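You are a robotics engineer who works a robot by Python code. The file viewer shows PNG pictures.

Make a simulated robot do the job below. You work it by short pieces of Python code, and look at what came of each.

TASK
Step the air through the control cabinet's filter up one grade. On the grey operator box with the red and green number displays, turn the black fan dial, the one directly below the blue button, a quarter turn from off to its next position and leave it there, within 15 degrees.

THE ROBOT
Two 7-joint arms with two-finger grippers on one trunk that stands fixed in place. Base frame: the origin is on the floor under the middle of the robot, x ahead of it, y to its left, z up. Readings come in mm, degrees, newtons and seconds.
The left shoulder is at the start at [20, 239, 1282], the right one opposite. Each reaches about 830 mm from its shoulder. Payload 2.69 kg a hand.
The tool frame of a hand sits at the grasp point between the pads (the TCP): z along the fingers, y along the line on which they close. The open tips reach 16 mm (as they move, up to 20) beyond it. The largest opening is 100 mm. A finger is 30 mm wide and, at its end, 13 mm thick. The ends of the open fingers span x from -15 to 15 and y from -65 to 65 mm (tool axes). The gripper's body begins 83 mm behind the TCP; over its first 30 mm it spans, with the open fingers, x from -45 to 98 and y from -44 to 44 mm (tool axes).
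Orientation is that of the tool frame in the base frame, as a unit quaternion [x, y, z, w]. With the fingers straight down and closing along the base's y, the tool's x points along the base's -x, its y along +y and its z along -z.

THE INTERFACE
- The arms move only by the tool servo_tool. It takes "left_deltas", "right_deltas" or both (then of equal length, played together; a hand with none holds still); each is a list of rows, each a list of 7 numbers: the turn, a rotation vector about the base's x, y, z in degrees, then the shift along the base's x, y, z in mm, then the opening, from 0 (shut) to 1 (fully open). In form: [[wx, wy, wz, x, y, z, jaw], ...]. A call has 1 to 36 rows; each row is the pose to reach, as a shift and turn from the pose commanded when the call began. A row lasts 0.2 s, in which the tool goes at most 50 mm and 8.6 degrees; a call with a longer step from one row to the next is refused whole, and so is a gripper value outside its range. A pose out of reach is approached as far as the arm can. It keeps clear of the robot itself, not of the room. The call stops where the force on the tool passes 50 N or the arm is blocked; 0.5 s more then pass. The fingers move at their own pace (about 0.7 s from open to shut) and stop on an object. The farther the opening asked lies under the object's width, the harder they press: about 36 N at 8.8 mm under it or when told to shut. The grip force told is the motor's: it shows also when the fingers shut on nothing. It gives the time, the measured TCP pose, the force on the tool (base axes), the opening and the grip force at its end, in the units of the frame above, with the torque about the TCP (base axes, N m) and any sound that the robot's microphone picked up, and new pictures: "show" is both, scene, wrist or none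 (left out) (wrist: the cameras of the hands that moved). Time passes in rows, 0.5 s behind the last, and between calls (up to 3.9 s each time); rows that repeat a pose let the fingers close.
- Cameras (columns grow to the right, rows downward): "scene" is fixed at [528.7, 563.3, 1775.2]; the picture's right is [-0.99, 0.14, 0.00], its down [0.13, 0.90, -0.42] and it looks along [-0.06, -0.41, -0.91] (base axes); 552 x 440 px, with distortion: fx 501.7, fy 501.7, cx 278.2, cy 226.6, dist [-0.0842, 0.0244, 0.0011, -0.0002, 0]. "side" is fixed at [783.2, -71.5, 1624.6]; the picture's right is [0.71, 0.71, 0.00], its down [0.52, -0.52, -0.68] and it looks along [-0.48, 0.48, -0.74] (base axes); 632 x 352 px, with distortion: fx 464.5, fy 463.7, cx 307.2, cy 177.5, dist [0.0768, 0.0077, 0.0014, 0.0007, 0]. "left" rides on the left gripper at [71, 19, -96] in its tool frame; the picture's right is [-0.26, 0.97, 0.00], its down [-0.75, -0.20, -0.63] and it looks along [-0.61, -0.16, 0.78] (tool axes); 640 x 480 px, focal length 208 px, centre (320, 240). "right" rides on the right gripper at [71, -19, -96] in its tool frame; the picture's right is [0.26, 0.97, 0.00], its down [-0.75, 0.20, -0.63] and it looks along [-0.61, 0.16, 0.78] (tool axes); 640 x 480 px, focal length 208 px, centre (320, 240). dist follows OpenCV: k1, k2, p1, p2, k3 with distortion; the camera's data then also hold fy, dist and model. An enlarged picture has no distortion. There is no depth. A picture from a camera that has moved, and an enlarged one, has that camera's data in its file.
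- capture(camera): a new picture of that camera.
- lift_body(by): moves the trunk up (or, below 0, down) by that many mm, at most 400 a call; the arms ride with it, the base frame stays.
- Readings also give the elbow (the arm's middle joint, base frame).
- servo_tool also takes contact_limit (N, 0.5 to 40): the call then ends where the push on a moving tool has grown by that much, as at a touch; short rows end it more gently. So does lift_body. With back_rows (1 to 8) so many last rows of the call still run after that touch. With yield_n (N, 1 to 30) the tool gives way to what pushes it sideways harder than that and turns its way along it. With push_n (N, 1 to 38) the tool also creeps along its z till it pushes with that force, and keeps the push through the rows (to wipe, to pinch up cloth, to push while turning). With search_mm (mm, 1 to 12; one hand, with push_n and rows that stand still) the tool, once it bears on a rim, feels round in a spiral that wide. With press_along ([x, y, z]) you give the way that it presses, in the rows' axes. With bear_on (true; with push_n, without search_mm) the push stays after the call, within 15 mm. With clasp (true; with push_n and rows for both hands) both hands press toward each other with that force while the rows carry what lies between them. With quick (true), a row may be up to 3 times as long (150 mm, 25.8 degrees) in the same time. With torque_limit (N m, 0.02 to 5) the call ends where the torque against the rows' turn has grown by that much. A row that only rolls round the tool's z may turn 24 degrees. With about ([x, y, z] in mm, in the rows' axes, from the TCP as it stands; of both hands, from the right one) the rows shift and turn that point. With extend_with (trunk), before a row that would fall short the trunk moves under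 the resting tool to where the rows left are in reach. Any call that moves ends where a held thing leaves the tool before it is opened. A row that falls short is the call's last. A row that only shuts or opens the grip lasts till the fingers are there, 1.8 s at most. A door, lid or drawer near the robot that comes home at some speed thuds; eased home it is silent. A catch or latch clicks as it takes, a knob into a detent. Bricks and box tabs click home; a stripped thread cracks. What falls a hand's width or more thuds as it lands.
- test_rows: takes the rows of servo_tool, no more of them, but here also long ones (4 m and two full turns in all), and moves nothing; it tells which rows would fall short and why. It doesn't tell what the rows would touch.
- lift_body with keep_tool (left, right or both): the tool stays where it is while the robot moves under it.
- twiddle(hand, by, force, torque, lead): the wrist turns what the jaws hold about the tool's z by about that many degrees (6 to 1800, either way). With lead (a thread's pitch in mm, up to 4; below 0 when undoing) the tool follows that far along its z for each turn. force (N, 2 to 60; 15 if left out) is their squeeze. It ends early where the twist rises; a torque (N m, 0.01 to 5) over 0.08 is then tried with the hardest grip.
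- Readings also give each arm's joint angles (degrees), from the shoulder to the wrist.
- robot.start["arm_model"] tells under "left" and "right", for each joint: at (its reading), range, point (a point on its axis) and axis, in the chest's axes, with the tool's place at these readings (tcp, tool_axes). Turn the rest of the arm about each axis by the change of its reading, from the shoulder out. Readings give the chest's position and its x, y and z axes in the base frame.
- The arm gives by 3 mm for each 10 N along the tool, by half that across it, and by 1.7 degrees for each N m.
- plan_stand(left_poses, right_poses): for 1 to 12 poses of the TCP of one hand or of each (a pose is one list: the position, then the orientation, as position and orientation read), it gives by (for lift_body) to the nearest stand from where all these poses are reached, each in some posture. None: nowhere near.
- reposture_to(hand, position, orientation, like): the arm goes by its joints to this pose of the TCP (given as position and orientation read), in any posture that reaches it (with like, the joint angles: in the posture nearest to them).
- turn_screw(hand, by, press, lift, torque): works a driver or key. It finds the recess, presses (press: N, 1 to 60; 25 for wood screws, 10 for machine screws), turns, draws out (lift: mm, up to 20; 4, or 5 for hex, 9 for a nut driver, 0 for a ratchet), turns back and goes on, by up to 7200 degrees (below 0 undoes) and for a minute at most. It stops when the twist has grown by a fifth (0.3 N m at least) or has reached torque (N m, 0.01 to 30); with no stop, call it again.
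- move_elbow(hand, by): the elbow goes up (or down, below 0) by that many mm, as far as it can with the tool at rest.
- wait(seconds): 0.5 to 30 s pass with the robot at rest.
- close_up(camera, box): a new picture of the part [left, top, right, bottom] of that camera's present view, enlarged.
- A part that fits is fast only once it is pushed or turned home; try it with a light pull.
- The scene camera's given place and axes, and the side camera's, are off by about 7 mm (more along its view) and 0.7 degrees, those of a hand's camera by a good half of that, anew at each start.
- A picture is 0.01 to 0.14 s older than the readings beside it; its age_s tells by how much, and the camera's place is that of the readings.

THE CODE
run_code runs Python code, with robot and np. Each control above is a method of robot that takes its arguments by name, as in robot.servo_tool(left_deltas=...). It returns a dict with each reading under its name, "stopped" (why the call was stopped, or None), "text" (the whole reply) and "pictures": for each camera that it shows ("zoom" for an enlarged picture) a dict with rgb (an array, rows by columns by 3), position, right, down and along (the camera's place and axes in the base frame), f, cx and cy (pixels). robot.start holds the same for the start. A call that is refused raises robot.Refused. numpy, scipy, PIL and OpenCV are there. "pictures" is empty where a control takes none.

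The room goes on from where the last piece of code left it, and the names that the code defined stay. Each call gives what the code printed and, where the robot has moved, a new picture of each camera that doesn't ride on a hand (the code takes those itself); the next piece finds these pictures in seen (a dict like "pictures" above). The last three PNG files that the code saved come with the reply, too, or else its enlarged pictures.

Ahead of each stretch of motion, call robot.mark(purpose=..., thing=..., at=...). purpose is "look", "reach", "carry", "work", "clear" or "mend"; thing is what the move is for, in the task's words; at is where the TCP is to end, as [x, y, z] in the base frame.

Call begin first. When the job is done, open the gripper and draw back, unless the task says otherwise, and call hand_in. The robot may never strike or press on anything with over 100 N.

Request:
begin()

```text
The code runs in /workdir/runs/start0.
time: 0.0
left_position: [369.9, 387.5, 1097.3]
left_orientation: [-0.001, 1.0, -0.002, 0.0]
left_force: [0.4, 0.9, 0.2]
left_torque: [-0.01, 0.0, 0.0]
left_width: 100.3
left_gripper_force: 0.1
left_joint angles: [154.3, 14.5, -20.0, 120.4, -6.1, -29.9, -19.0]
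left_elbow: [178.8, 329.7, 1548.7]
right_position: [361.5, 52.6, 1203.2]
right_orientation: [-0.001, 1.0, -0.001, 0.001]
right_force: [0.8, -0.3, -0.1]
right_torque: [0.01, 0.03, -0.01]
right_width: 100.1
right_gripper_force: 0.1
right_joint angles: [128.0, 4.1, 73.8, 98.3, 126.2, 74.7, -96.3]
right_elbow: [278.2, -231.6, 1477.2]
trunk travel left (down, up): [-509.0, 181.0]
chest position: [21.7, -0.6, 1281.8]
chest axes: [[0.9999, 0.0004, -0.0173], [-0.0004, 1.0, 0.0], [0.0173, 0.0, 0.9999]]
at 0 s; pictures: scene, side
```

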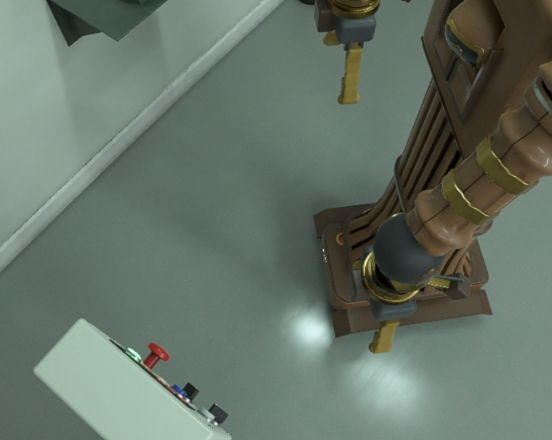

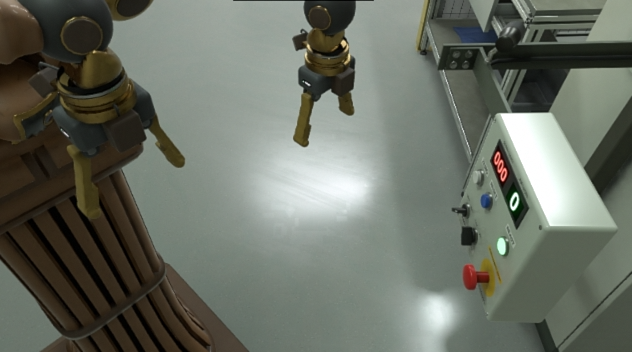

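```python
from PIL import Image
import cv2
def save(r, name, key=None):
    p = r["pictures"]
    k = key or list(p)[0]
    Image.fromarray(np.asarray(p[k]["rgb"]).astype(np.uint8)).save(name)
    return p[k]
z1 = save(robot.close_up(camera="side", box=[430,130,570,310]), "z1.png")
z2 = save(robot.close_up(camera="scene", box=[110,330,250,440]), "z2.png")
print({k:v for k,v in z1.items() if k!='rgb'}, z1['rgb'].shape)
print({k:v for k,v in z2.items() if k!='rgb'}, z2['rgb'].shape)
l0 = robot.capture(camera="left")["pictures"]["left"]
r0 = robot.capture(camera="right")["pictures"]["right"]
Image.fromarray(np.hstack([l0['rgb'], r0['rgb']])).save("h.png")
print({k:v for k,v in l0.items() if k!='rgb'})
print(robot.start.keys())
print(robot.start["arm_model"])
```

```text
{'position': array([ 783.2,  -71.5, 1624.6]), 'right': array([0.7053, 0.7089, 0.    ]), 'down': array([ 0.5227, -0.5201, -0.6755]), 'along': array([-0.4789,  0.4764, -0.7374]), 'f': 914.6, 'cx': 8.7, 'cy': 93.1, 'age_s': 0.089} (351, 632, 3)
{'position': array([ 528.7,  563.3, 1775.2]), 'right': array([-0.99 ,  0.141,  0.   ]), 'down': array([ 0.1282,  0.9007, -0.4151]), 'along': array([-0.0585, -0.4109, -0.9098]), 'f': 1925.7, 'cx': 660.4, 'cy': -396.4, 'age_s': 0.068} (443, 552, 3)
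{'position': array([ 298.2,  406.1, 1193.8]), 'right': array([ 0.2562,  0.9666, -0.0034]), 'down': array([ 0.7508, -0.1969,  0.6305]), 'along': array([ 0.6087, -0.1641, -0.7762]), 'f': 207.5, 'cx': 320.0, 'cy': 240.0, 'age_s': 0.041}
dict_keys(['stopped', 'text', 'time', 'left_position', 'left_orientation', 'left_force', 'left_torque', 'left_width', 'left_gripper_force', 'left_joint angles', 'left_elbow', 'right_position', 'right_orientation', 'right_force', 'right_torque', 'right_width', 'right_gripper_force', 'right_joint angles', 'right_elbow', 'trunk travel left (down, up)', 'chest position', 'chest axes', 'pictures', 'arm_model'])
{'left': {'at': [154.29, 14.45, -19.98, 120.37, -6.09, -29.92, -18.96], 'range': [[-66.0, 170.0], [-23.0, 147.0], [-147.0, 147.0], [2.0, 144.0], [-164.0, 164.0], [-115.0, 115.0], [-172.0, 172.0]], 'point': [[-2.2, 169.7, 0.4], [-2.2, 238.8, 0.4], [37.0, 262.9, 85.5], [152.6, 329.0, 270.1], [222.9, 355.5, 204.5], [324.3, 387.7, 32.3], [326.1, 387.5, -22.6]], 'axis': [[0.0, -1.0, 0.0], [-0.9083, 0.0, 0.4182], [-0.405, -0.2495, -0.8796], [-0.4085, 0.9101, -0.0701], [-0.501, -0.1593, 0.8507], [0.3253, -0.9455, 0.0145], [-0.0341, 0.0036, 0.9994]], 'slides': [False, False, False, False, False, False, False], 'tcp': [331.3, 387.0, -172.5], 'tool_axes': [[-0.9994, -0.0007, -0.0341], [-0.0006, 1.0, -0.0036], [0.0341, -0.0036, -0.9994]]}, 'right': {'at': [128.01, 4.1, 73.82, 98.27, 126.16, 74.72, -96.34], 'range': [[-66.0, 170.0], [-23.0, 147.0], [-147.0, 147.0], [2.0, 144.0], [-164.0, 164.0], [-115.0, 115.0], [-172.0, 172.0]], 'point': [[-2.2, -169.8, 0.4], [-2.2, -238.9, 0.4], [72.8, -245.8, 61.1], [254.5, -233.6, 197.7], [289.1, -140.3, 190.4], [312.3, 53.6, 137.4], [314.2, 53.5, 82.4]], 'axis': [[0.0, -1.0, 0.0], [0.6294, 0.0, -0.7771], [0.7751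, -0.0715, 0.6277], [-0.589, 0.2779, 0.7589], [0.1148, 0.9583, -0.2618], [-0.9934, 0.1098, -0.0337], [0.0337, -0.0021, -0.9994]], 'slides': [False, False, False, False, False, False, False], 'tcp': [319.2, 53.2, -67.5], 'tool_axes': [[-0.9994, -0.0007, -0.0337], [-0.0007, 1.0, -0.0021], [0.0337, -0.0021, -0.9994]]}}
at 0 s; pictures: z1.png, z2.png, h.png
```

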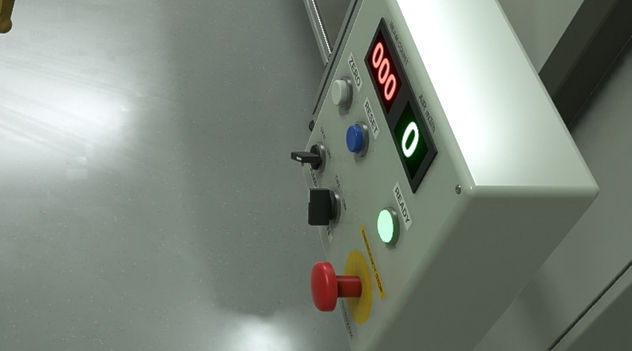

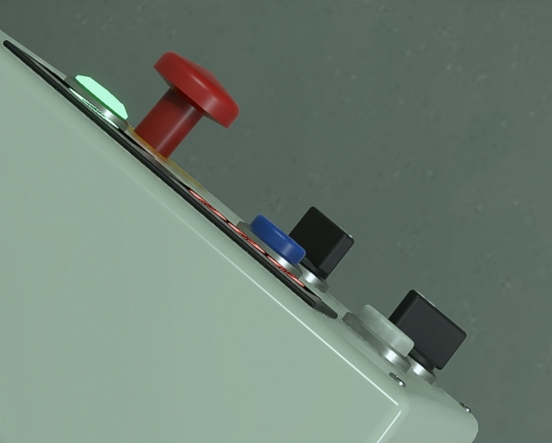

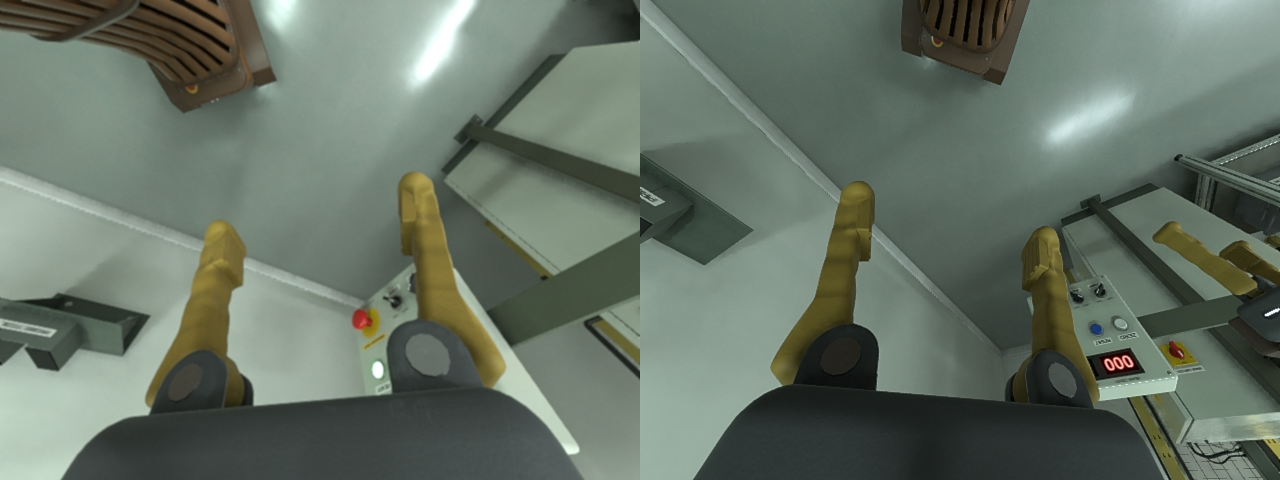

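```python
z3 = save(robot.close_up(camera="side", box=[440,195,510,255]), "z1.png")
z4 = save(robot.close_up(camera="right", box=[410,260,510,360]), "z2.png")
z5 = save(robot.close_up(camera="left", box=[345,260,435,340]), "z3.png")
for z in (z3,z4,z5): print({k:v for k,v in z.items() if k!='rgb'}, z['rgb'].shape)
```

```text
{'position': array([ 783.2,  -71.5, 1624.6]), 'right': array([0.7053, 0.7089, 0.    ]), 'down': array([ 0.5227, -0.5201, -0.6755]), 'along': array([-0.4789,  0.4764, -0.7374]), 'f': 2731.8, 'cx': -658.2, 'cy': -101.1, 'age_s': 0.089} (351, 632, 3)
{'position': array([ 292. ,   33.4, 1299. ]), 'right': array([-0.2585,  0.966 , -0.0011]), 'down': array([0.7518, 0.2019, 0.6278]), 'along': array([ 0.6066,  0.1615, -0.7784]), 'f': 996.2, 'cx': -352.0, 'cy': -96.0, 'age_s': 0.032} (480, 640, 3)
{'position': array([ 298.2,  406.1, 1193.8]), 'right': array([ 0.2562,  0.9666, -0.0034]), 'down': array([ 0.7508, -0.1969,  0.6305]), 'along': array([ 0.6087, -0.1641, -0.7762]), 'f': 1245.3, 'cx': -100.0, 'cy': -120.0, 'age_s': 0.041} (480, 640, 3)
at 0 s; pictures: z1.png, z2.png, z3.png
```

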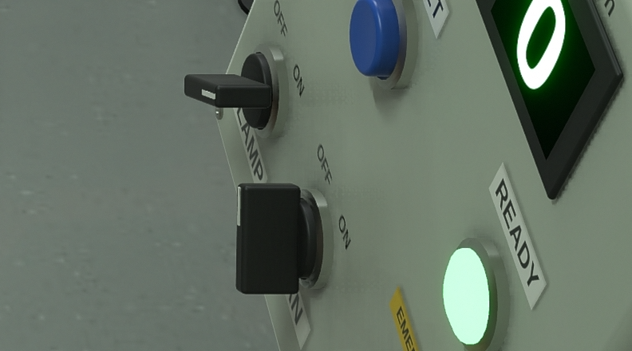

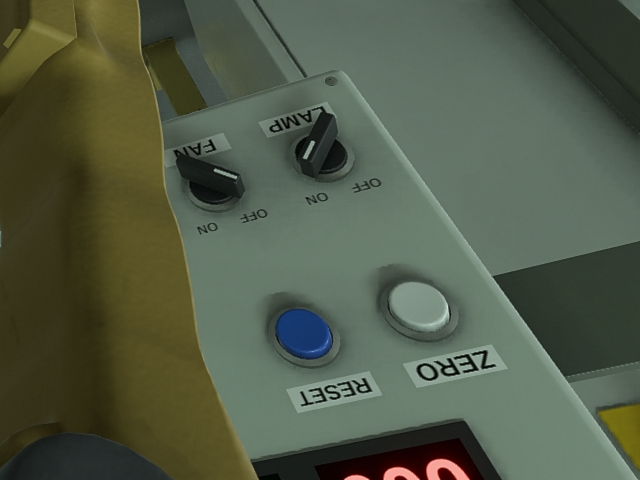

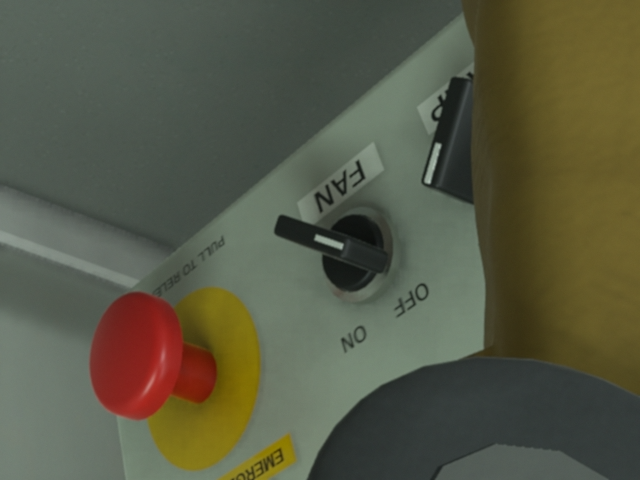

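```python
def ray(c, uv):
    d = np.array(c['along'])+ (uv[0]-c['cx'])/c['f']*np.array(c['right']) + (uv[1]-c['cy'])/c['f']*np.array(c['down'])
    return np.array(c['position'],float), d/np.linalg.norm(d)
def proj(c,P):
    d=np.array(P)-c['position']; z=d@c['along']
    return np.array([c['cx']+c['f']*(d@c['right'])/z, c['cy']+c['f']*(d@c['down'])/z])
def tri(obs):
    A=np.zeros((3,3)); b=np.zeros(3); rs=[]
    for c,uv in obs:
        o,d=ray(c,uv); M=np.eye(3)-np.outer(d,d); A+=M; b+=M@o; rs.append((o,M))
    P=np.linalg.solve(A,b)
    return P,[round(float(np.linalg.norm(M@(P-o))),1) for o,M in rs]
F={
'stripe':[(z3,(238,205)),(z4,(225,173)),(z5,(329,242))],
'blue':[(z3,(363,37)),(z4,(303,331)),(z2,(281,234))],
'white':[(z1,(338,92)),(z4,(419,304)),(z2,(388,327))],
'estop':[(z1,(316,286)),(z2,(205,78)),(z5,(118,355))],
'screw':[(z3,(219,113)),(z4,(331,80)),(z2,(466,407))],
'fanON':[(z3,(345,232)),(z4,(207,228)),(z5,(353,339))],
'fanOFF':[(z3,(324,163)),(z4,(254,216)),(z5,(411,299))],
'lampON':[(z3,(299,80)),(z4,(316,198))],
'padtop':[(z3,(237,184)),(z4,(240,179)),(z5,(346,247)),(z2,(354,240))],
'padbot':[(z3,(237,288)),(z4,(178,158)),(z5,(277,225)),(z2,(312,206))],
'lampstripe':[(z3,(209,94)),(z4,(309,151)),(z5,(432,163))],
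}
np.set_printoptions(precision=2,suppress=True)
for k,v in F.items(): print(k,*tri(v))
z6 = save(robot.close_up(camera="scene", box=[20,300,250,440]), "z1.png")
z7 = save(robot.close_up(camera="side", box=[430,100,630,335]), "z2.png")
z8 = save(robot.close_up(camera="right", box=[400,260,550,410]), "z3.png")
```

```text
stripe [635.64 444.85 977.37] [2.9, 5.0, 3.1]
blue [ 649.98  458.76 1054.74] [6.6, 5.7, 5.7]
white [ 615.13  495.68 1055.03] [6.4, 6.2, 5.3]
estop [689.49 380.77 969.62] [4.7, 6.9, 3.9]
screw [602.16 518.99 923.74] [6.9, 6.3, 5.6]
fanON [665.27 446.88 991.6 ] [2.8, 4.7, 3.0]
fanOFF [648.26 463.81 991.74] [2.9, 5.1, 3.3]
lampON [626.19 479.2  997.07] [2.4, 2.4]
padtop [634.91 453.29 978.64] [6.4, 6.0, 2.1, 6.9]
padbot [651.54 436.51 957.61] [7.0, 5.2, 2.0, 6.3]
lampstripe [606.8  474.35 977.31] [2.9, 5.5, 3.8]
at 0 s; pictures: z1.png, z2.png, z3.png
```

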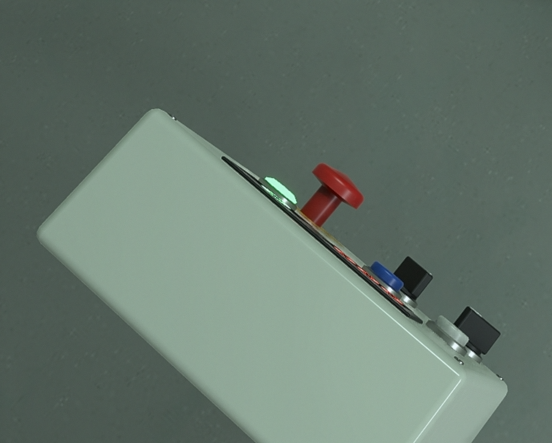

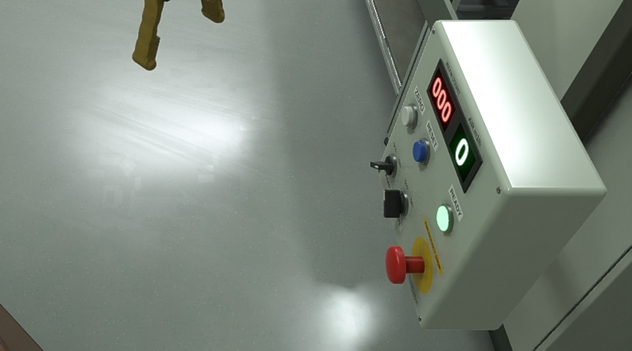

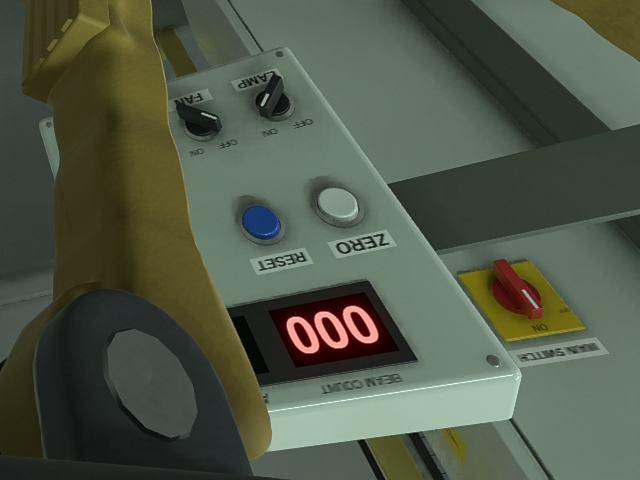

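```python
from scipy.optimize import least_squares
from scipy.spatial.transform import Rotation as Rot
for z,n in ((z1,'side'),(z3,'side'),(z7,'side'),(z2,'scene'),(z6,'scene'),(z4,'right'),(z8,'right'),(z5,'left')): z['name']=n
F['sTL']=[(z7,(435,31)),(z8,(492,361)),(z2,(398,380))]
F['sTR']=[(z7,(498,190)),(z6,(173,118)),(z1,(458,189))]
F['sBR']=[(z7,(420,319)),(z8,(48,125))]
def adj(c,e):
    # e: rot (deg, cam axes), trans (cam axes)
    B=np.array([c['right'],c['down'],c['along']]).T
    B2=B@Rot.from_rotvec(np.radians(e[:3])).as_matrix()
    d=dict(c); d['right'],d['down'],d['along']=B2.T; d['position']=c['position']+B@e[3:]
    return d
cams=['side','scene','right','left']
def BA(F):
    keys=list(F)
    x0=np.concatenate([np.zeros(24)]+[tri(F[k])[0] for k in keys])
    def res(x):
        r=[]
        E={n:x[6*i:6*i+6] for i,n in enumerate(cams)}
        for n in cams:
            s=1 if n in('side','scene') else .55
            r+=list(E[n][:3]/(.45*s))+list(E[n][3:]/(np.array([4,4,6])*s))
        for j,k in enumerate(keys):
            P=x[24+3*j:27+3*j]
            for c,uv in F[k]:
                c2=adj(c,E[c['name']]); dist=(P-c2['position'])@c2['along']
                sg=2.5 if k=='estop' else .7
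                r+=list((proj(c2,P)-uv)*dist/c['f']/sg)
        return np.array(r)
    s=least_squares(res,x0)
    E={n:s.x[6*i:6*i+6] for i,n in enumerate(cams)}
    P={k:s.x[24+3*j:27+3*j] for j,k in enumerate(keys)}
    return E,P,s
E,P,s=BA(F)
print(E,s.cost)
for k in P: print(k,P[k],tri([(adj(c,E[c['name']]),uv) for c,uv in F[k]])[1])
pl=np.array([P[k] for k in ('sTL','sTR','sBR','screw','fanON','fanOFF','lampON')])
u_,s_,vt=np.linalg.svd(pl-pl.mean(0)); n=vt[2]*np.sign(vt[2][0]); print(n,s_, np.degrees(np.arctan2(n[1],n[0])), np.degrees(np.arcsin(n[2])))
rt=np.cross(n,[0,0,1]); rt/=np.linalg.norm(rt); up=np.cross(rt,n)
C=(P['padtop']+P['padbot'])/2; C0=C-((C-pl.mean(0))@n)*n
print(C,C0)
for k in P: print(k, np.array([rt,up,-n])@(P[k]-C0))
```

```text
{'side': array([-0.22,  0.28, -0.12,  1.11,  1.26,  0.29]), 'scene': array([ 0.24,  0.35,  0.23, -3.33, -2.  ,  3.79]), 'right': array([-0.01,  0.1 , -0.35,  0.81, -1.72, -2.54]), 'left': array([-0.05,  0.05,  0.03,  0.79,  0.99, -0.23])} 13.4001843076749
stripe [638.78 448.36 974.45] [0.2, 0.3, 0.2]
blue [ 649.89  457.3  1054.85] [0.7, 0.5, 0.4]
white [ 615.15  494.15 1054.69] [0.2, 0.2, 0.2]
estop [691.48 378.46 970.76] [0.3, 1.1, 0.9]
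screw [602.3  517.25 923.28] [0.4, 0.3, 0.4]
fanON [668.47 450.38 989.05] [0.1, 0.4, 0.3]
fanOFF [651.35 467.47 989.04] [0.1, 0.1, 0.0]
lampON [629.53 489.68 988.24] [0.1, 0.1]
padtop [635.15 452.38 979.04] [0.8, 0.5, 0.4, 1.0]
padbot [651.77 435.55 958.07] [0.6, 0.5, 0.7, 1.5]
lampstripe [609.73 478.21 974.14] [0.0, 0.6, 0.6]
sTL [ 602.62  518.24 1154.39] [0.2, 0.5, 0.6]
sTR [ 743.06  375.18 1155.54] [0.1, 0.1, 0.2]
sBR [744.5  375.04 925.38] [0.2, 0.2]
[ 0.71  0.7  -0.  ] [241.35 207.5    1.16] 44.77187793057234 -0.04820906276353615
[643.46 443.96 968.56] [659.45 459.82 968.54]
stripe [-6.42  5.89 22.75]
blue [-4.94 86.31  8.63]
white [-55.57  86.15   7.34]
estop [80.32  2.19 34.56]
screw [-81.02 -45.26   0.08]
fanON [13.06 20.51  0.26]
fanOFF [-11.13  20.5    0.38]
lampON [-42.27  19.7    0.22]
padtop [-11.83  10.48  22.5 ]
padbot [ 11.83 -10.48  22.54]
lampstripe [-48.06   5.58  22.35]
sTL [-81.5  185.85  -0.65]
sTR [118.98 187.     0.41]
sBR [120.09 -43.16  -0.71]
at 0 s; pictures: none, as the robot has not moved
```

```python
n=np.array([np.cos(np.radians(44.8)),np.sin(np.radians(44.8)),0]); up=np.array([0,0,1.]); rt=np.cross(n,up)
def Rtool(a,sign=-1):
    # a: pointer angle, clockwise from up as the operator sees it
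    x=sign*(np.sin(np.radians(a))*rt+np.cos(np.radians(a))*up)
    return Rot.from_matrix(np.array([x,np.cross(n,x),n]).T)
p0=np.array(robot.start['left_position']); R0=Rot.from_quat(robot.start['left_orientation'])
def row(p,R,j,p0,R0): return [float(v) for v in (*np.degrees((R*R0.inv()).as_rotvec()),*(p-p0),j)]
for sg in (-1,1):
    rows=[row(C0-n*85,Rtool(-45,sg),.36,p0,R0),row(C0-n*27,Rtool(-45,sg),.36,p0,R0),row(C0-n*27,Rtool(0,sg),.36,p0,R0),row(C0-n*27,Rtool(45,sg),.36,p0,R0),row(C0-n*130,Rtool(45,sg),.36,p0,R0)]
    print(sg,np.degrees((Rtool(-45,sg)*R0.inv()).magnitude()))
    print(robot.test_rows(left_deltas=rows)['text'])
    print(robot.plan_stand(left_poses=[[*(C0-n*27),*Rtool(a,sg).as_quat()] for a in (-45,45)])['text'])
```

```text
-1 119.81834292187187
every row is in reach
by: -200.0
1 120.36879502718314
every row is in reach
by: -200.0
at 0 s; pictures: scene, side
```

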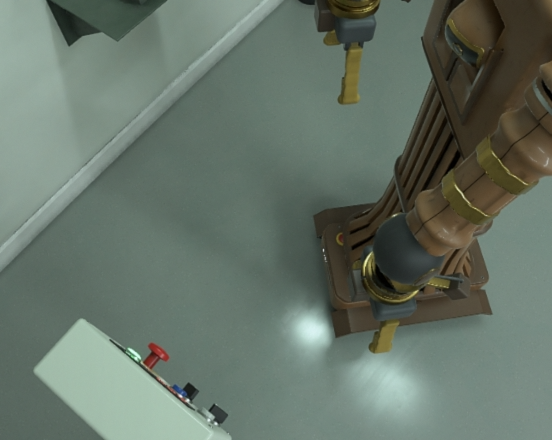

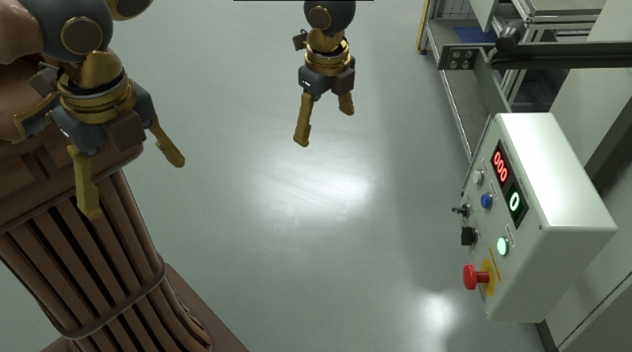

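```python
M=robot.start['arm_model']['left']
cp=np.array(robot.start['chest position']); cA=np.array(robot.start['chest axes']).T
def fk(q):
    R=np.eye(3); t=np.zeros(3); pts=[]
    for i in range(7):
        a=np.array(M['axis'][i]); p=np.array(M['point'][i]); pts.append(cp+cA@(R@p+t))
        Ri=Rot.from_rotvec(a/np.linalg.norm(a)*np.radians(q[i]-M['at'][i])).as_matrix()
        t=t+R@(p-Ri@p); R=R@Ri
    return cp+cA@(R@np.array(M['tcp'])+t), cA@R@np.array(M['tool_axes']).T, pts
q0=np.array(M['at']); print(fk(q0)[:2])
def follow(q,p,R):
    def res(x):
        pp,RR,_=fk(x)
        return np.r_[pp-p, 5*np.degrees((Rot.from_matrix(RR)*R.inv()).as_rotvec()), .1*(x-q)]
    rg=np.array(M['range']); s=least_squares(res,q,bounds=(rg[:,0],rg[:,1])); return s.x
for sg in (-1,1):
    q=q0.copy(); p1=C0-n*85; rv=(Rtool(-45,sg)*R0.inv()).as_rotvec()
    for s_ in np.linspace(0,1,21): q=follow(q,p0+(p1-p0)*s_,Rot.from_rotvec(rv*s_)*R0)
    print(sg,q,fk(q)[2][3])
    for a in (-45,-15,15,45):
        q=follow(q,C0-n*27,Rtool(a,sg)); print(a,q,fk(q)[0]-(C0-n*27))
    rows=[row(C0-n*85,Rtool(-45,sg),.36,p0,R0),row(C0-n*27,Rtool(-45,sg),.36,p0,R0),row(C0-n*27,Rtool(60,sg),.36,p0,R0)]+[row(C0+n*d,Rtool(60,sg),.36,p0,R0) for d in(-15,0,15,30,50)]
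    print(robot.test_rows(left_deltas=rows)['text'])
```

```text
(array([ 349.83,  386.53, 1103.59]), array([[-1.  , -0.  ,  0.02],
       [-0.  ,  1.  , -0.  ],
       [-0.02, -0.  , -1.  ]]))
-1 [86.21 15.93 20.83 72.25 25.81 86.49 21.28] [ 329.83  316.67 1233.93]
-45 [82.4  16.72 20.34 57.4  25.12 74.95 18.27] [-0.09 -0.02  0.05]
-15 [83.38 13.54 13.69 57.36 30.45 73.26 -8.42] [-0.05  0.01  0.  ]
15 [ 83.99  10.36   7.34  57.37  35.59  71.36 -35.34] [-0.05  0.01  0.  ]
45 [ 84.23   7.26   1.31  57.39  40.5   69.29 -62.52] [-0.06  0.01  0.01]
every row is in reach
1 [  81.17  -20.38  -36.86   72.25 -107.83  -55.98   48.45] [ 320.58  142.61 1211.46]
-45 [  77.95  -11.65  -38.33   57.42 -107.81  -51.28   41.15] [-0.1  -0.01  0.06]
-15 [  77.13  -12.62  -40.93   57.42 -105.79  -49.98   11.68] [-0.09  0.02  0.04]
15 [  76.36  -13.45  -43.24   57.42 -103.95  -48.82  -17.92] [-0.1   0.02  0.04]
45 [  75.65  -14.16  -45.31   57.41 -102.3   -47.78  -47.61] [-0.1   0.02  0.04]
left hand would fall short: row 3, 4, 5, 6, 7, 8 (row 3: joint 5 at its end (1 is at the shoulder); short by 0.0 mm and 106.0 degrees; another posture of the arm reaches the last pose; with extend_with the robot looks for a place from which the rows are in reach)
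at 0 s; pictures: scene, side
```

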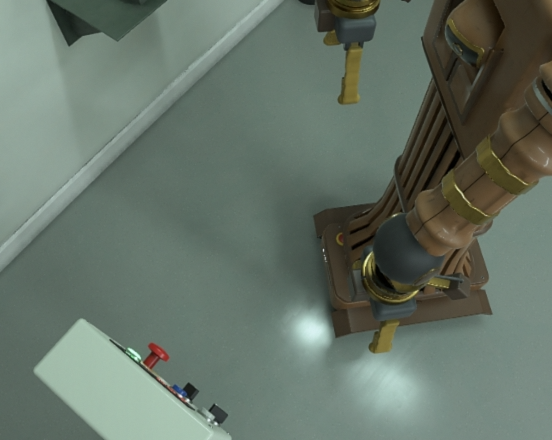

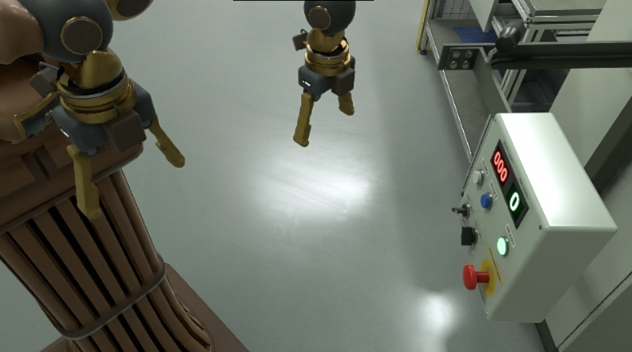

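```python
p1=C0-n*80; R1=Rtool(-45)
rv=(R1*R0.inv()).as_rotvec(); ctl=p1-n*70
rows=[]
N=22
for i in range(1,N+1):
    t=i/N; s_=t*t*(3-2*t)
    p=(1-s_)**2*p0+2*s_*(1-s_)*ctl+s_**2*p1
    rows.append(row(p,Rot.from_rotvec(rv*s_)*R0,1-(1-.30)*min(1,s_*1.3),p0,R0))
tr=robot.test_rows(left_deltas=rows)['text']; print(tr)
if 'every row' in tr:
    robot.mark(purpose="reach",thing="black fan dial",at=[float(v) for v in C0-n*28])
    r=robot.servo_tool(left_deltas=rows,show="wrist"); print(r['text'])
    w1=save(r,"z1.png","left")
    uv=proj(w1,C0-n*10); print(uv)
    w1z=save(robot.close_up(camera="left",box=[int(uv[0]-53),int(uv[1]-40),int(uv[0]+53),int(uv[1]+40)]),"z2.png")
    s1=save(robot.close_up(camera="side",box=[380,180,530,290]),"z3.png")
```

```text
every row is in reach
time: 5.7
left_position: [600.0, 403.1, 969.1]
left_orientation: [-0.499, 0.502, 0.0, 0.707]
left_force: [0.6, 0.3, -0.1]
left_torque: [-0.01, -0.02, 0.01]
left_width: 30.5
left_gripper_force: 0.0
left_joint angles: [89.2, 15.9, 17.9, 78.2, 27.0, 89.3, 24.9]
left_elbow: [330.8, 318.1, 1248.9]
right_position: [361.3, 52.4, 1201.0]
right_orientation: [-0.001, 1.0, -0.002, 0.0]
right_force: [-1.1, 0.7, 0.0]
right_torque: [0.0, -0.02, 0.01]
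right_width: 100.1
right_gripper_force: 0.1
right_joint angles: [128.0, 4.3, 73.7, 98.5, 126.1, 74.7, -96.4]
right_elbow: [283.0, -233.8, 1475.8]
left joints allow a turn about the tool's z of: [210.0, -190.0]
trunk travel left (down, up): [-509.0, 181.0]
chest position: [21.5, -0.6, 1281.8]
chest axes: [[0.9999, 0.0002, -0.0173], [-0.0002, 1.0, -0.0001], [0.0173, 0.0001, 0.9999]]
[320.51 180.4 ]
at 6 s; pictures: scene, side, z1.png, z2.png, z3.png
```

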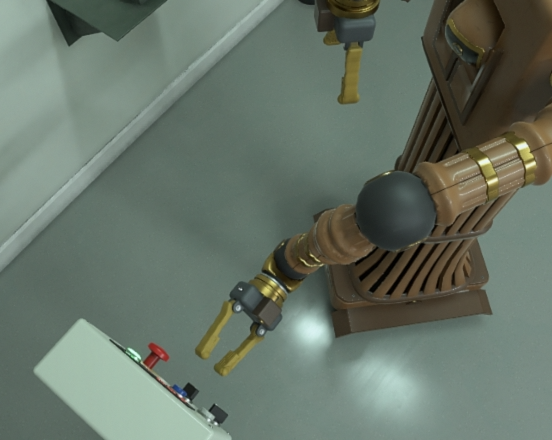

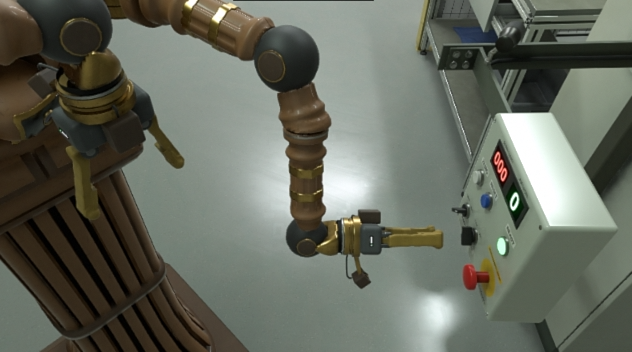

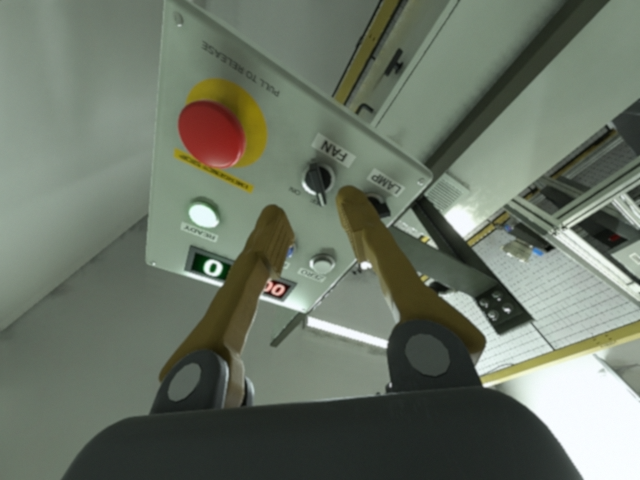

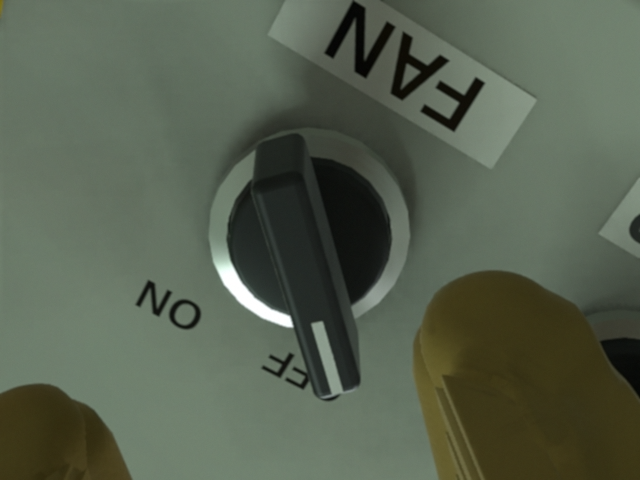

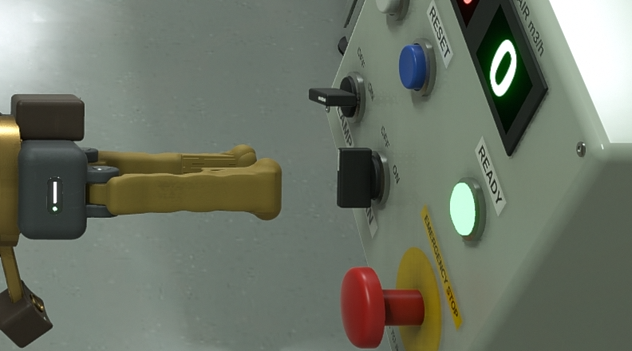

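```python
w1['name']=w1z['name']='left'; s1['name']='side'
F2={k:list(v) for k,v in F.items()}
F2['stripe'].append((w1z,(326,357))); F2['fanON'].append((w1z,(169,305)))
F2['padtop'].append((w1z,(338,396))); F2['padbot'].append((w1z,(277,182)))
F2['sBR'].append((w1,(178,18))); F2['screw'].append((w1,(423,181))); F2['sTR'].append((w1,(153,263)))
F2['white'].append((w1,(323,266)))
E2,P2,s=BA(F2)
print(E2,s.cost)
B=np.array([rt,up,-n])
for k in P2: print(k,B@(P2[k]-C0),tri([(adj(c,E2[c['name']]),uv) for c,uv in F2[k]])[1])
pl=np.array([P2[k] for k in ('sTL','sTR','sBR','screw','fanON','fanOFF','lampON')])
vt=np.linalg.svd(pl-pl.mean(0))[2]; n2=vt[2]*np.sign(vt[2][0]); print(np.degrees(np.arctan2(n2[1],n2[0])), np.degrees(np.arcsin(n2[2])))
def onplane(c,uv,h):
    o,d=ray(c,uv); t=((C0-n*h-o)@n)/(d@n); return B@(o+t*d-C0)
for c in (w1z,adj(w1z,E2['left'])):
    a=onplane(c,(338,396),22.5); b=onplane(c,(277,182),22.5)
    print('ring',onplane(c,(310,228),2),'pad',(a+b)/2,np.linalg.norm(a-b),np.degrees(np.arctan2(a[0]-b[0],a[1]-b[1])), 'thick',np.linalg.norm(onplane(c,(251,188),22)-onplane(c,(304,178),22)))
pc=np.array(r['left_position']); Rc=Rot.from_quat(r['left_orientation']); print('tcp',B@(pc-C0), np.degrees((Rc*R1.inv()).as_rotvec()))
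f1=robot.close_up(camera="left",box=[240,150,400,270])['pictures']['zoom']
sc=robot.close_up(camera="scene",box=[165,335,255,410])['pictures']['zoom']
sd=robot.close_up(camera="side",box=[400,212,500,262])['pictures']['zoom']
for c,nm,fn in ((f1,'left','z1.png'),(sc,'scene','z2.png'),(sd,'side','z3.png')):
    im=np.ascontiguousarray(c['rgb']).copy(); ca=adj(c,E2[nm])
    for sy in(-1,1):
        pts=np.array([proj(ca,pc+Rc.apply([x,sy*15.25,z])) for x,z in((-15,-15),(15,-15),(15,19),(-15,19))])
        cv2.polylines(im,[pts.round().astype(np.int32)],True,(255,0,0),1)
    for h in (4.5,22.5):
        pts=np.array([proj(ca,C0+R1.apply([x,y,-h])) for x,y in((-16,-3.5),(16,-3.5),(16,3.5),(-16,3.5))])
        cv2.polylines(im,[pts.round().astype(np.int32)],True,(0,255,255),1)
    Image.fromarray(im).save(fn)
```

```text
{'side': array([-0.08,  0.17, -0.26,  0.59,  0.26,  2.8 ]), 'scene': array([ 0.18,  0.46,  0.16, -1.92, -5.01,  4.14]), 'right': array([ 0.03,  0.28, -0.29,  1.45, -1.63, -3.62]), 'left': array([-0.1 ,  0.1 ,  0.18,  1.53,  1.93,  2.21])} 19.384501391315766
stripe [-8.47  9.55 26.07] [0.2, 0.4, 0.1, 0.3]
blue [-6.78 89.48 12.08] [0.6, 0.5, 0.4]
white [-57.08  89.59  10.94] [0.2, 0.4, 0.2, 0.2]
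estop [77.58  5.39 37.57] [0.3, 0.5, 0.3]
screw [-82.82 -40.65   4.  ] [0.7, 0.1, 0.3, 0.5]
fanON [10.76 23.9   3.76] [0.2, 0.3, 0.1, 0.2]
fanOFF [-13.21  23.93   3.91] [0.2, 0.1, 0.2]
lampON [-44.12  23.36   3.81] [0.1, 0.1]
padtop [-13.64  14.15  25.85] [0.7, 0.4, 0.1, 1.1, 0.9]
padbot [ 9.45 -7.28 25.62] [0.8, 0.4, 0.5, 1.9, 0.8]
lampstripe [-49.8    9.49  25.92] [0.0, 0.5, 0.6]
sTL [-82.7  188.54   2.78] [0.2, 0.5, 0.5]
sTR [117.09 190.18   4.  ] [0.1, 0.4, 0.3, 0.4]
sBR [116.84 -40.19   2.09] [0.2, 0.4, 0.2]
44.93957356826694 0.03455671322131307
ring [1.04 2.   2.  ] pad [ 0.57  2.8  22.5 ] 31.93411014110425 -44.34885812349813 thick 6.90562966918327
ring [-2.22  3.65  2.  ] pad [-2.61  4.43 22.5 ] 31.89603780466305 -44.254512478879874 thick 6.885613949117467
tcp [-1.64  0.56 82.15] [0.08 0.17 0.03]
at 6 s; pictures: z1.png, z2.png, z3.png
```

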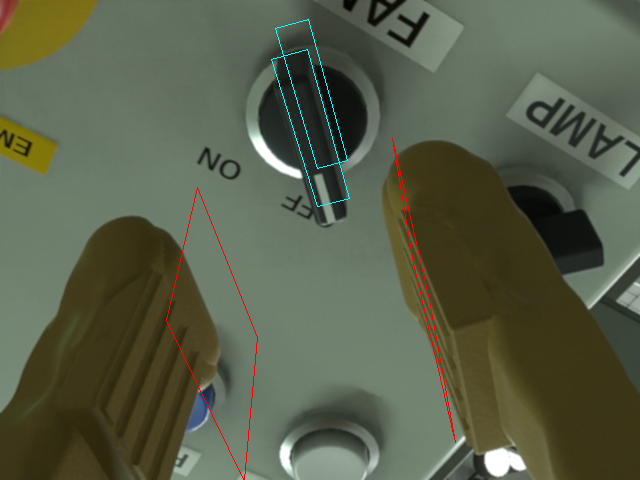

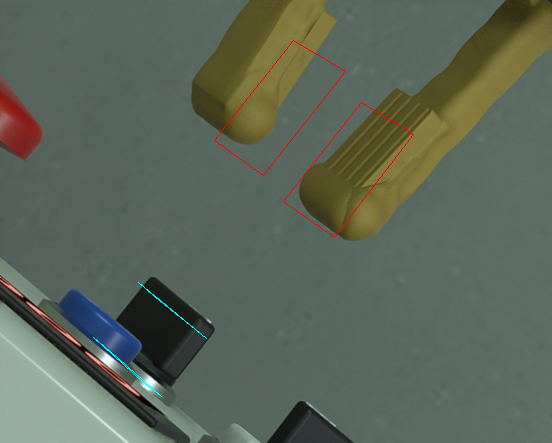

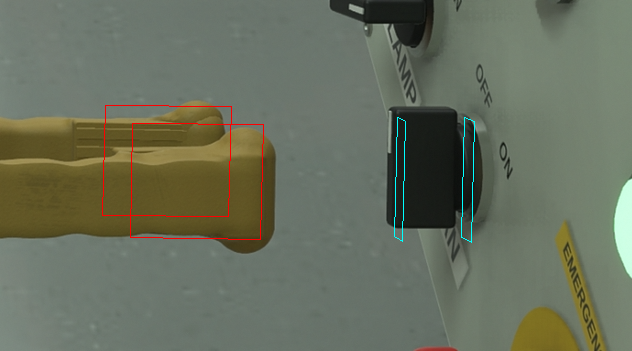

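```python
fa=robot.close_up(camera="left",box=[215,195,321,295])['pictures']['zoom']
fb=robot.close_up(camera="left",box=[305,178,411,278])['pictures']['zoom']
sc2=robot.close_up(camera="scene",box=[188,335,248,385])['pictures']['zoom']
def big(c,k=2,g=.7):
    im=(255*(c['rgb']/255.)**g).astype(np.uint8)
    return cv2.resize(im,None,fx=k,fy=k,interpolation=cv2.INTER_CUBIC)
Image.fromarray(big(fa)).save('z1.png');Image.fromarray(big(fb)).save('z2.png');Image.fromarray(big(sc2)).save('z3.png')
for z in (fa,fb,sc2): print({k:v for k,v in z.items() if k!='rgb'}, z['rgb'].shape)
print(Rc.inv().apply(fa['position']-pc))
```

```text
{'position': array([558.1, 308.2, 906.5]), 'right': array([-0.61,  0.62, -0.5 ]), 'down': array([-0.72, -0.17,  0.67]), 'along': array([0.33, 0.77, 0.55]), 'f': 996.2, 'cx': 569.6, 'cy': 216.0, 'age_s': 0.024} (480, 640, 3)
{'position': array([558.1, 308.2, 906.5]), 'right': array([-0.61,  0.62, -0.5 ]), 'down': array([-0.72, -0.17,  0.67]), 'along': array([0.33, 0.77, 0.55]), 'f': 996.2, 'cx': 137.6, 'cy': 297.6, 'age_s': 0.024} (480, 640, 3)
{'position': array([ 528.7,  563.3, 1775.2]), 'right': array([-0.99,  0.14,  0.  ]), 'down': array([ 0.13,  0.9 , -0.42]), 'along': array([-0.06, -0.41, -0.91]), 'f': 4341.3, 'cx': 801.2, 'cy': -941.1, 'age_s': 0.051} (443, 552, 3)
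[ 71.1   17.43 -96.55]
at 6 s; pictures: z1.png, z2.png, z3.png
```

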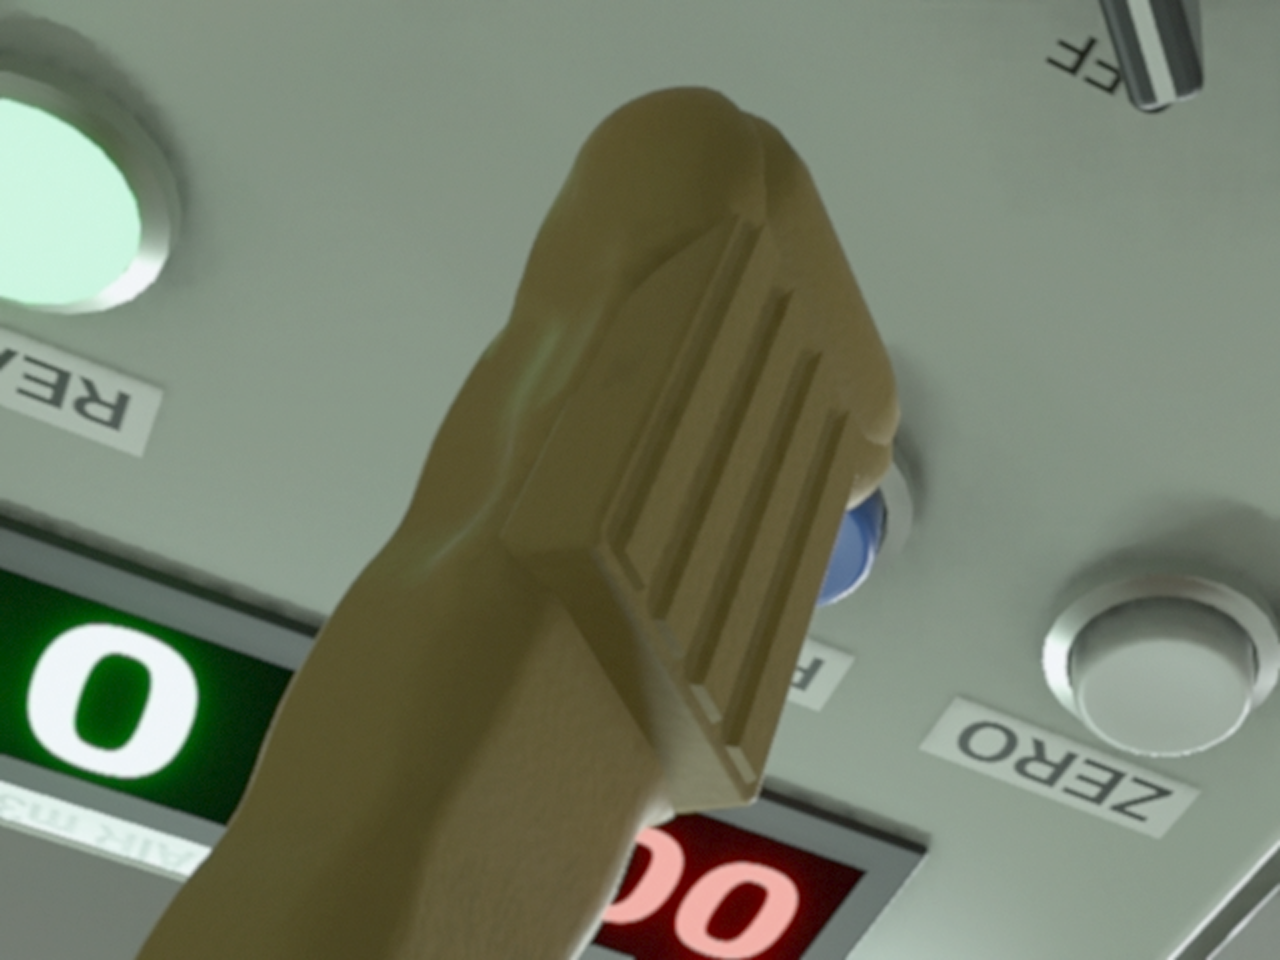

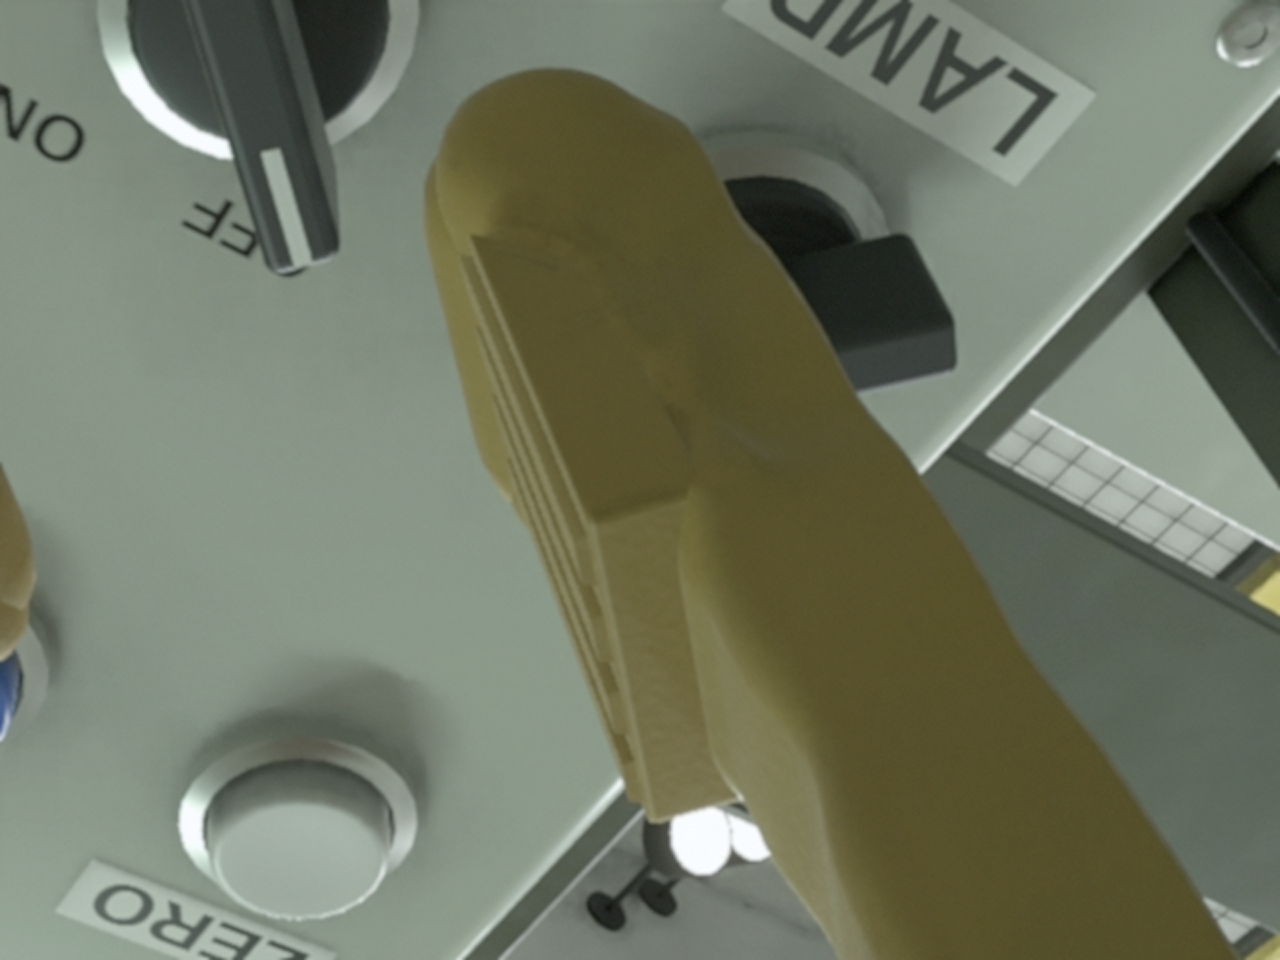

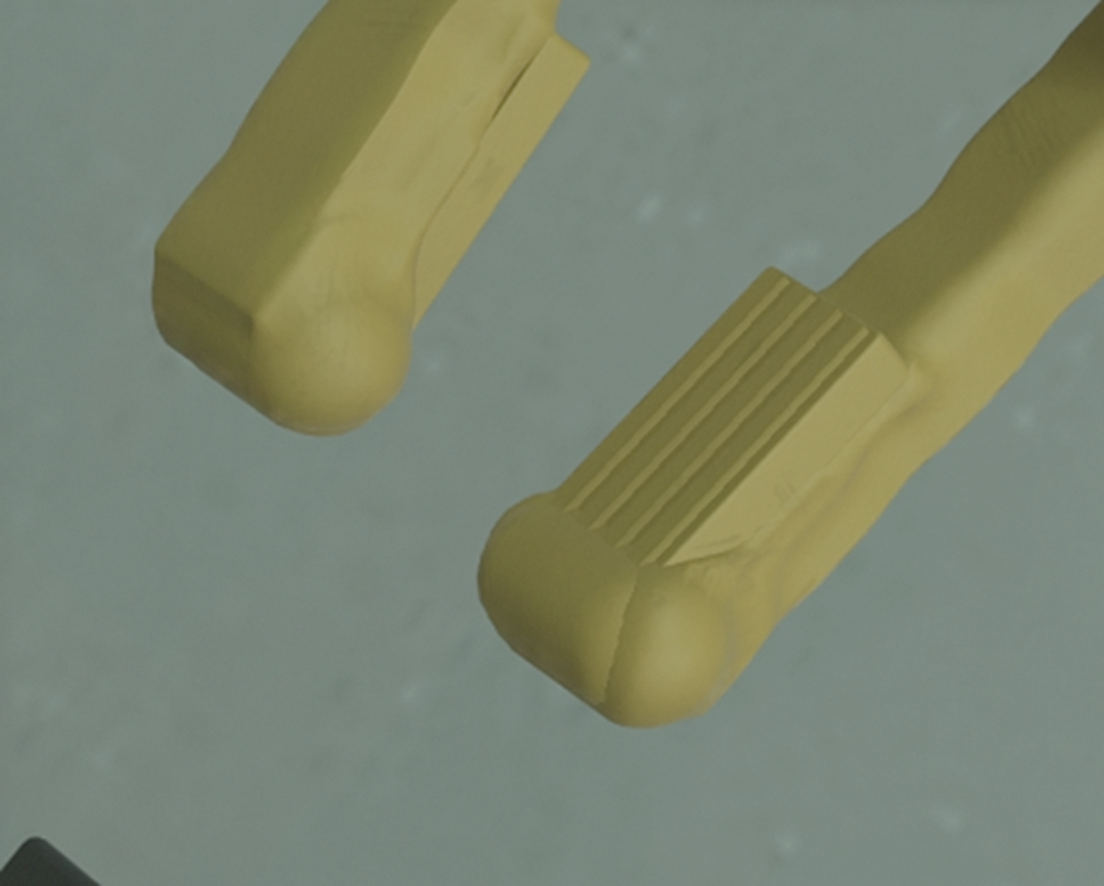

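```python
fa['name']=fb['name']='left'; sc2['name']='scene'; sd['name']='side'; sc['name']='scene'
G=[(fa,(299,275),(1,-1)),(fa,(377.5,400),(-1,-1)),(fb,(298,260),(1,1)),(fb,(326,411),(-1,1)),
   (sc2,(385.5,133.5),(1,1)),(sc2,(440,166.5),(-1,1)),(sc2,(295,31),(-1,-1)),(sd,(75,119),(-1,1))]
F3={k:list(v) for k,v in F2.items()}
F3['padtop']=[(z3,(237,187)),(z4,(240,179)),(z5,(346,247)),(z2,(353,239)),(w1z,(338,396))]
keys=list(F3)
x0=np.concatenate([np.zeros(24)]+[tri(F3[k])[0] for k in keys]+[[11,15,-15]])
def res(x):
    r=[]
    E={nm:x[6*i:6*i+6] for i,nm in enumerate(cams)}
    for nm in cams:
        s=1 if nm in('side','scene') else .55
        r+=list(E[nm][:3]/(.45*s))+list(E[nm][3:]/(np.array([4,4,6])*s))
    for j,k in enumerate(keys):
        Pp=x[24+3*j:27+3*j]
        for c,uv in F3[k]:
            c2=adj(c,E[c['name']]); dist=(Pp-c2['position'])@c2['along']
            r+=list((proj(c2,Pp)-uv)*dist/c['f']/(2.5 if k=='estop' else .7))
    a,b,cc=x[-3:]
    for c,uv,(sx,sy) in G:
        Pp=pc+Rc.apply([sx*a,sy*b,cc]); c2=adj(c,E[c['name']]); dist=(Pp-c2['position'])@c2['along']
        r+=list((proj(c2,Pp)-uv)*dist/c['f']/(.25 if c['name']=='left' else .5))
    return np.array(r)
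s=least_squares(res,x0); E3={nm:s.x[6*i:6*i+6] for i,nm in enumerate(cams)}
P3={k:s.x[24+3*j:27+3*j] for j,k in enumerate(keys)}
print(E3,s.cost,s.x[-3:],s.fun[-16:])
for k in P3: print(k,B@(P3[k]-C0))
pl=np.array([P3[k] for k in ('sTL','sTR','sBR','screw','fanON','fanOFF','lampON')])
vt=np.linalg.svd(pl-pl.mean(0))[2]; n2=vt[2]*np.sign(vt[2][0]); print(np.degrees(np.arctan2(n2[1],n2[0])), np.degrees(np.arcsin(n2[2])))
hp=(B@(P3['fanON']-C0))[2]; hf=(B@(P3['stripe']-C0))[2]
c=adj(w1z,E3['left']); a=onplane(c,(338,396),hf); b=onplane(c,(277,182),hf)
print('ring',onplane(c,(310,228),hp+2),'pad',(a+b)/2,np.linalg.norm(a-b),np.degrees(np.arctan2(a[0]-b[0],a[1]-b[1])))
cs=adj(sd,E3['side'])
print('tip px',[(z,proj(cs,pc+Rc.apply([0,-22,z]))) for z in (16,20,24)])
Cc=C0+B.T@((a+b)/2)
print('paddle px',[(d,proj(cs,Cc+n*d)) for d in (0,18,22)])
```

```text
{'side': array([-0.05,  0.19, -0.37,  0.8 ,  0.72,  0.97]), 'scene': array([-0.05,  0.33, -0.1 , -1.17, -4.36,  5.19]), 'right': array([ 0.11,  0.36, -0.34,  1.96, -2.25, -3.92]), 'left': array([0.02, 0.09, 0.25, 4.95, 0.15, 2.68])} 25.93626344456633 [ 10.16  21.64 -20.63] [ 0.39 -1.1  -0.2   0.55 -0.56  0.91  0.94 -0.08 -0.26  0.19 -0.45  0.14
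 -0.54  0.03 -0.7   0.36]
stripe [-10.88   7.    23.49]
blue [-9.06 87.43  9.41]
white [-59.61  87.56   8.38]
estop [75.59  2.22 34.52]
screw [-85.67 -43.46   1.3 ]
fanON [ 8.46 21.36  1.04]
fanOFF [-15.6   21.47   1.24]
lampON [-46.67  21.     1.21]
padtop [-15.78  11.47  23.12]
padbot [  7.12 -10.02  22.79]
lampstripe [-52.36   7.07  23.41]
sTL [-85.05 187.45   0.7 ]
sTR [115.24 188.14   1.08]
sBR [115.22 -43.2   -0.87]
45.09531387394465 0.11748697504148103
ring [-3.97 -0.33  3.04] pad [-4.29  0.38 23.49] 31.329569605875946 -44.204917040750246
tip px [(16, array([252.34, 186.71])), (20, array([267.82, 186.88])), (24, array([283.31, 187.06]))]
paddle px [(0, array([387.34, 165.91])), (18, array([454.97, 166.65])), (22, array([470.  , 166.82]))]
at 6 s; pictures: none, as the robot has not moved
```

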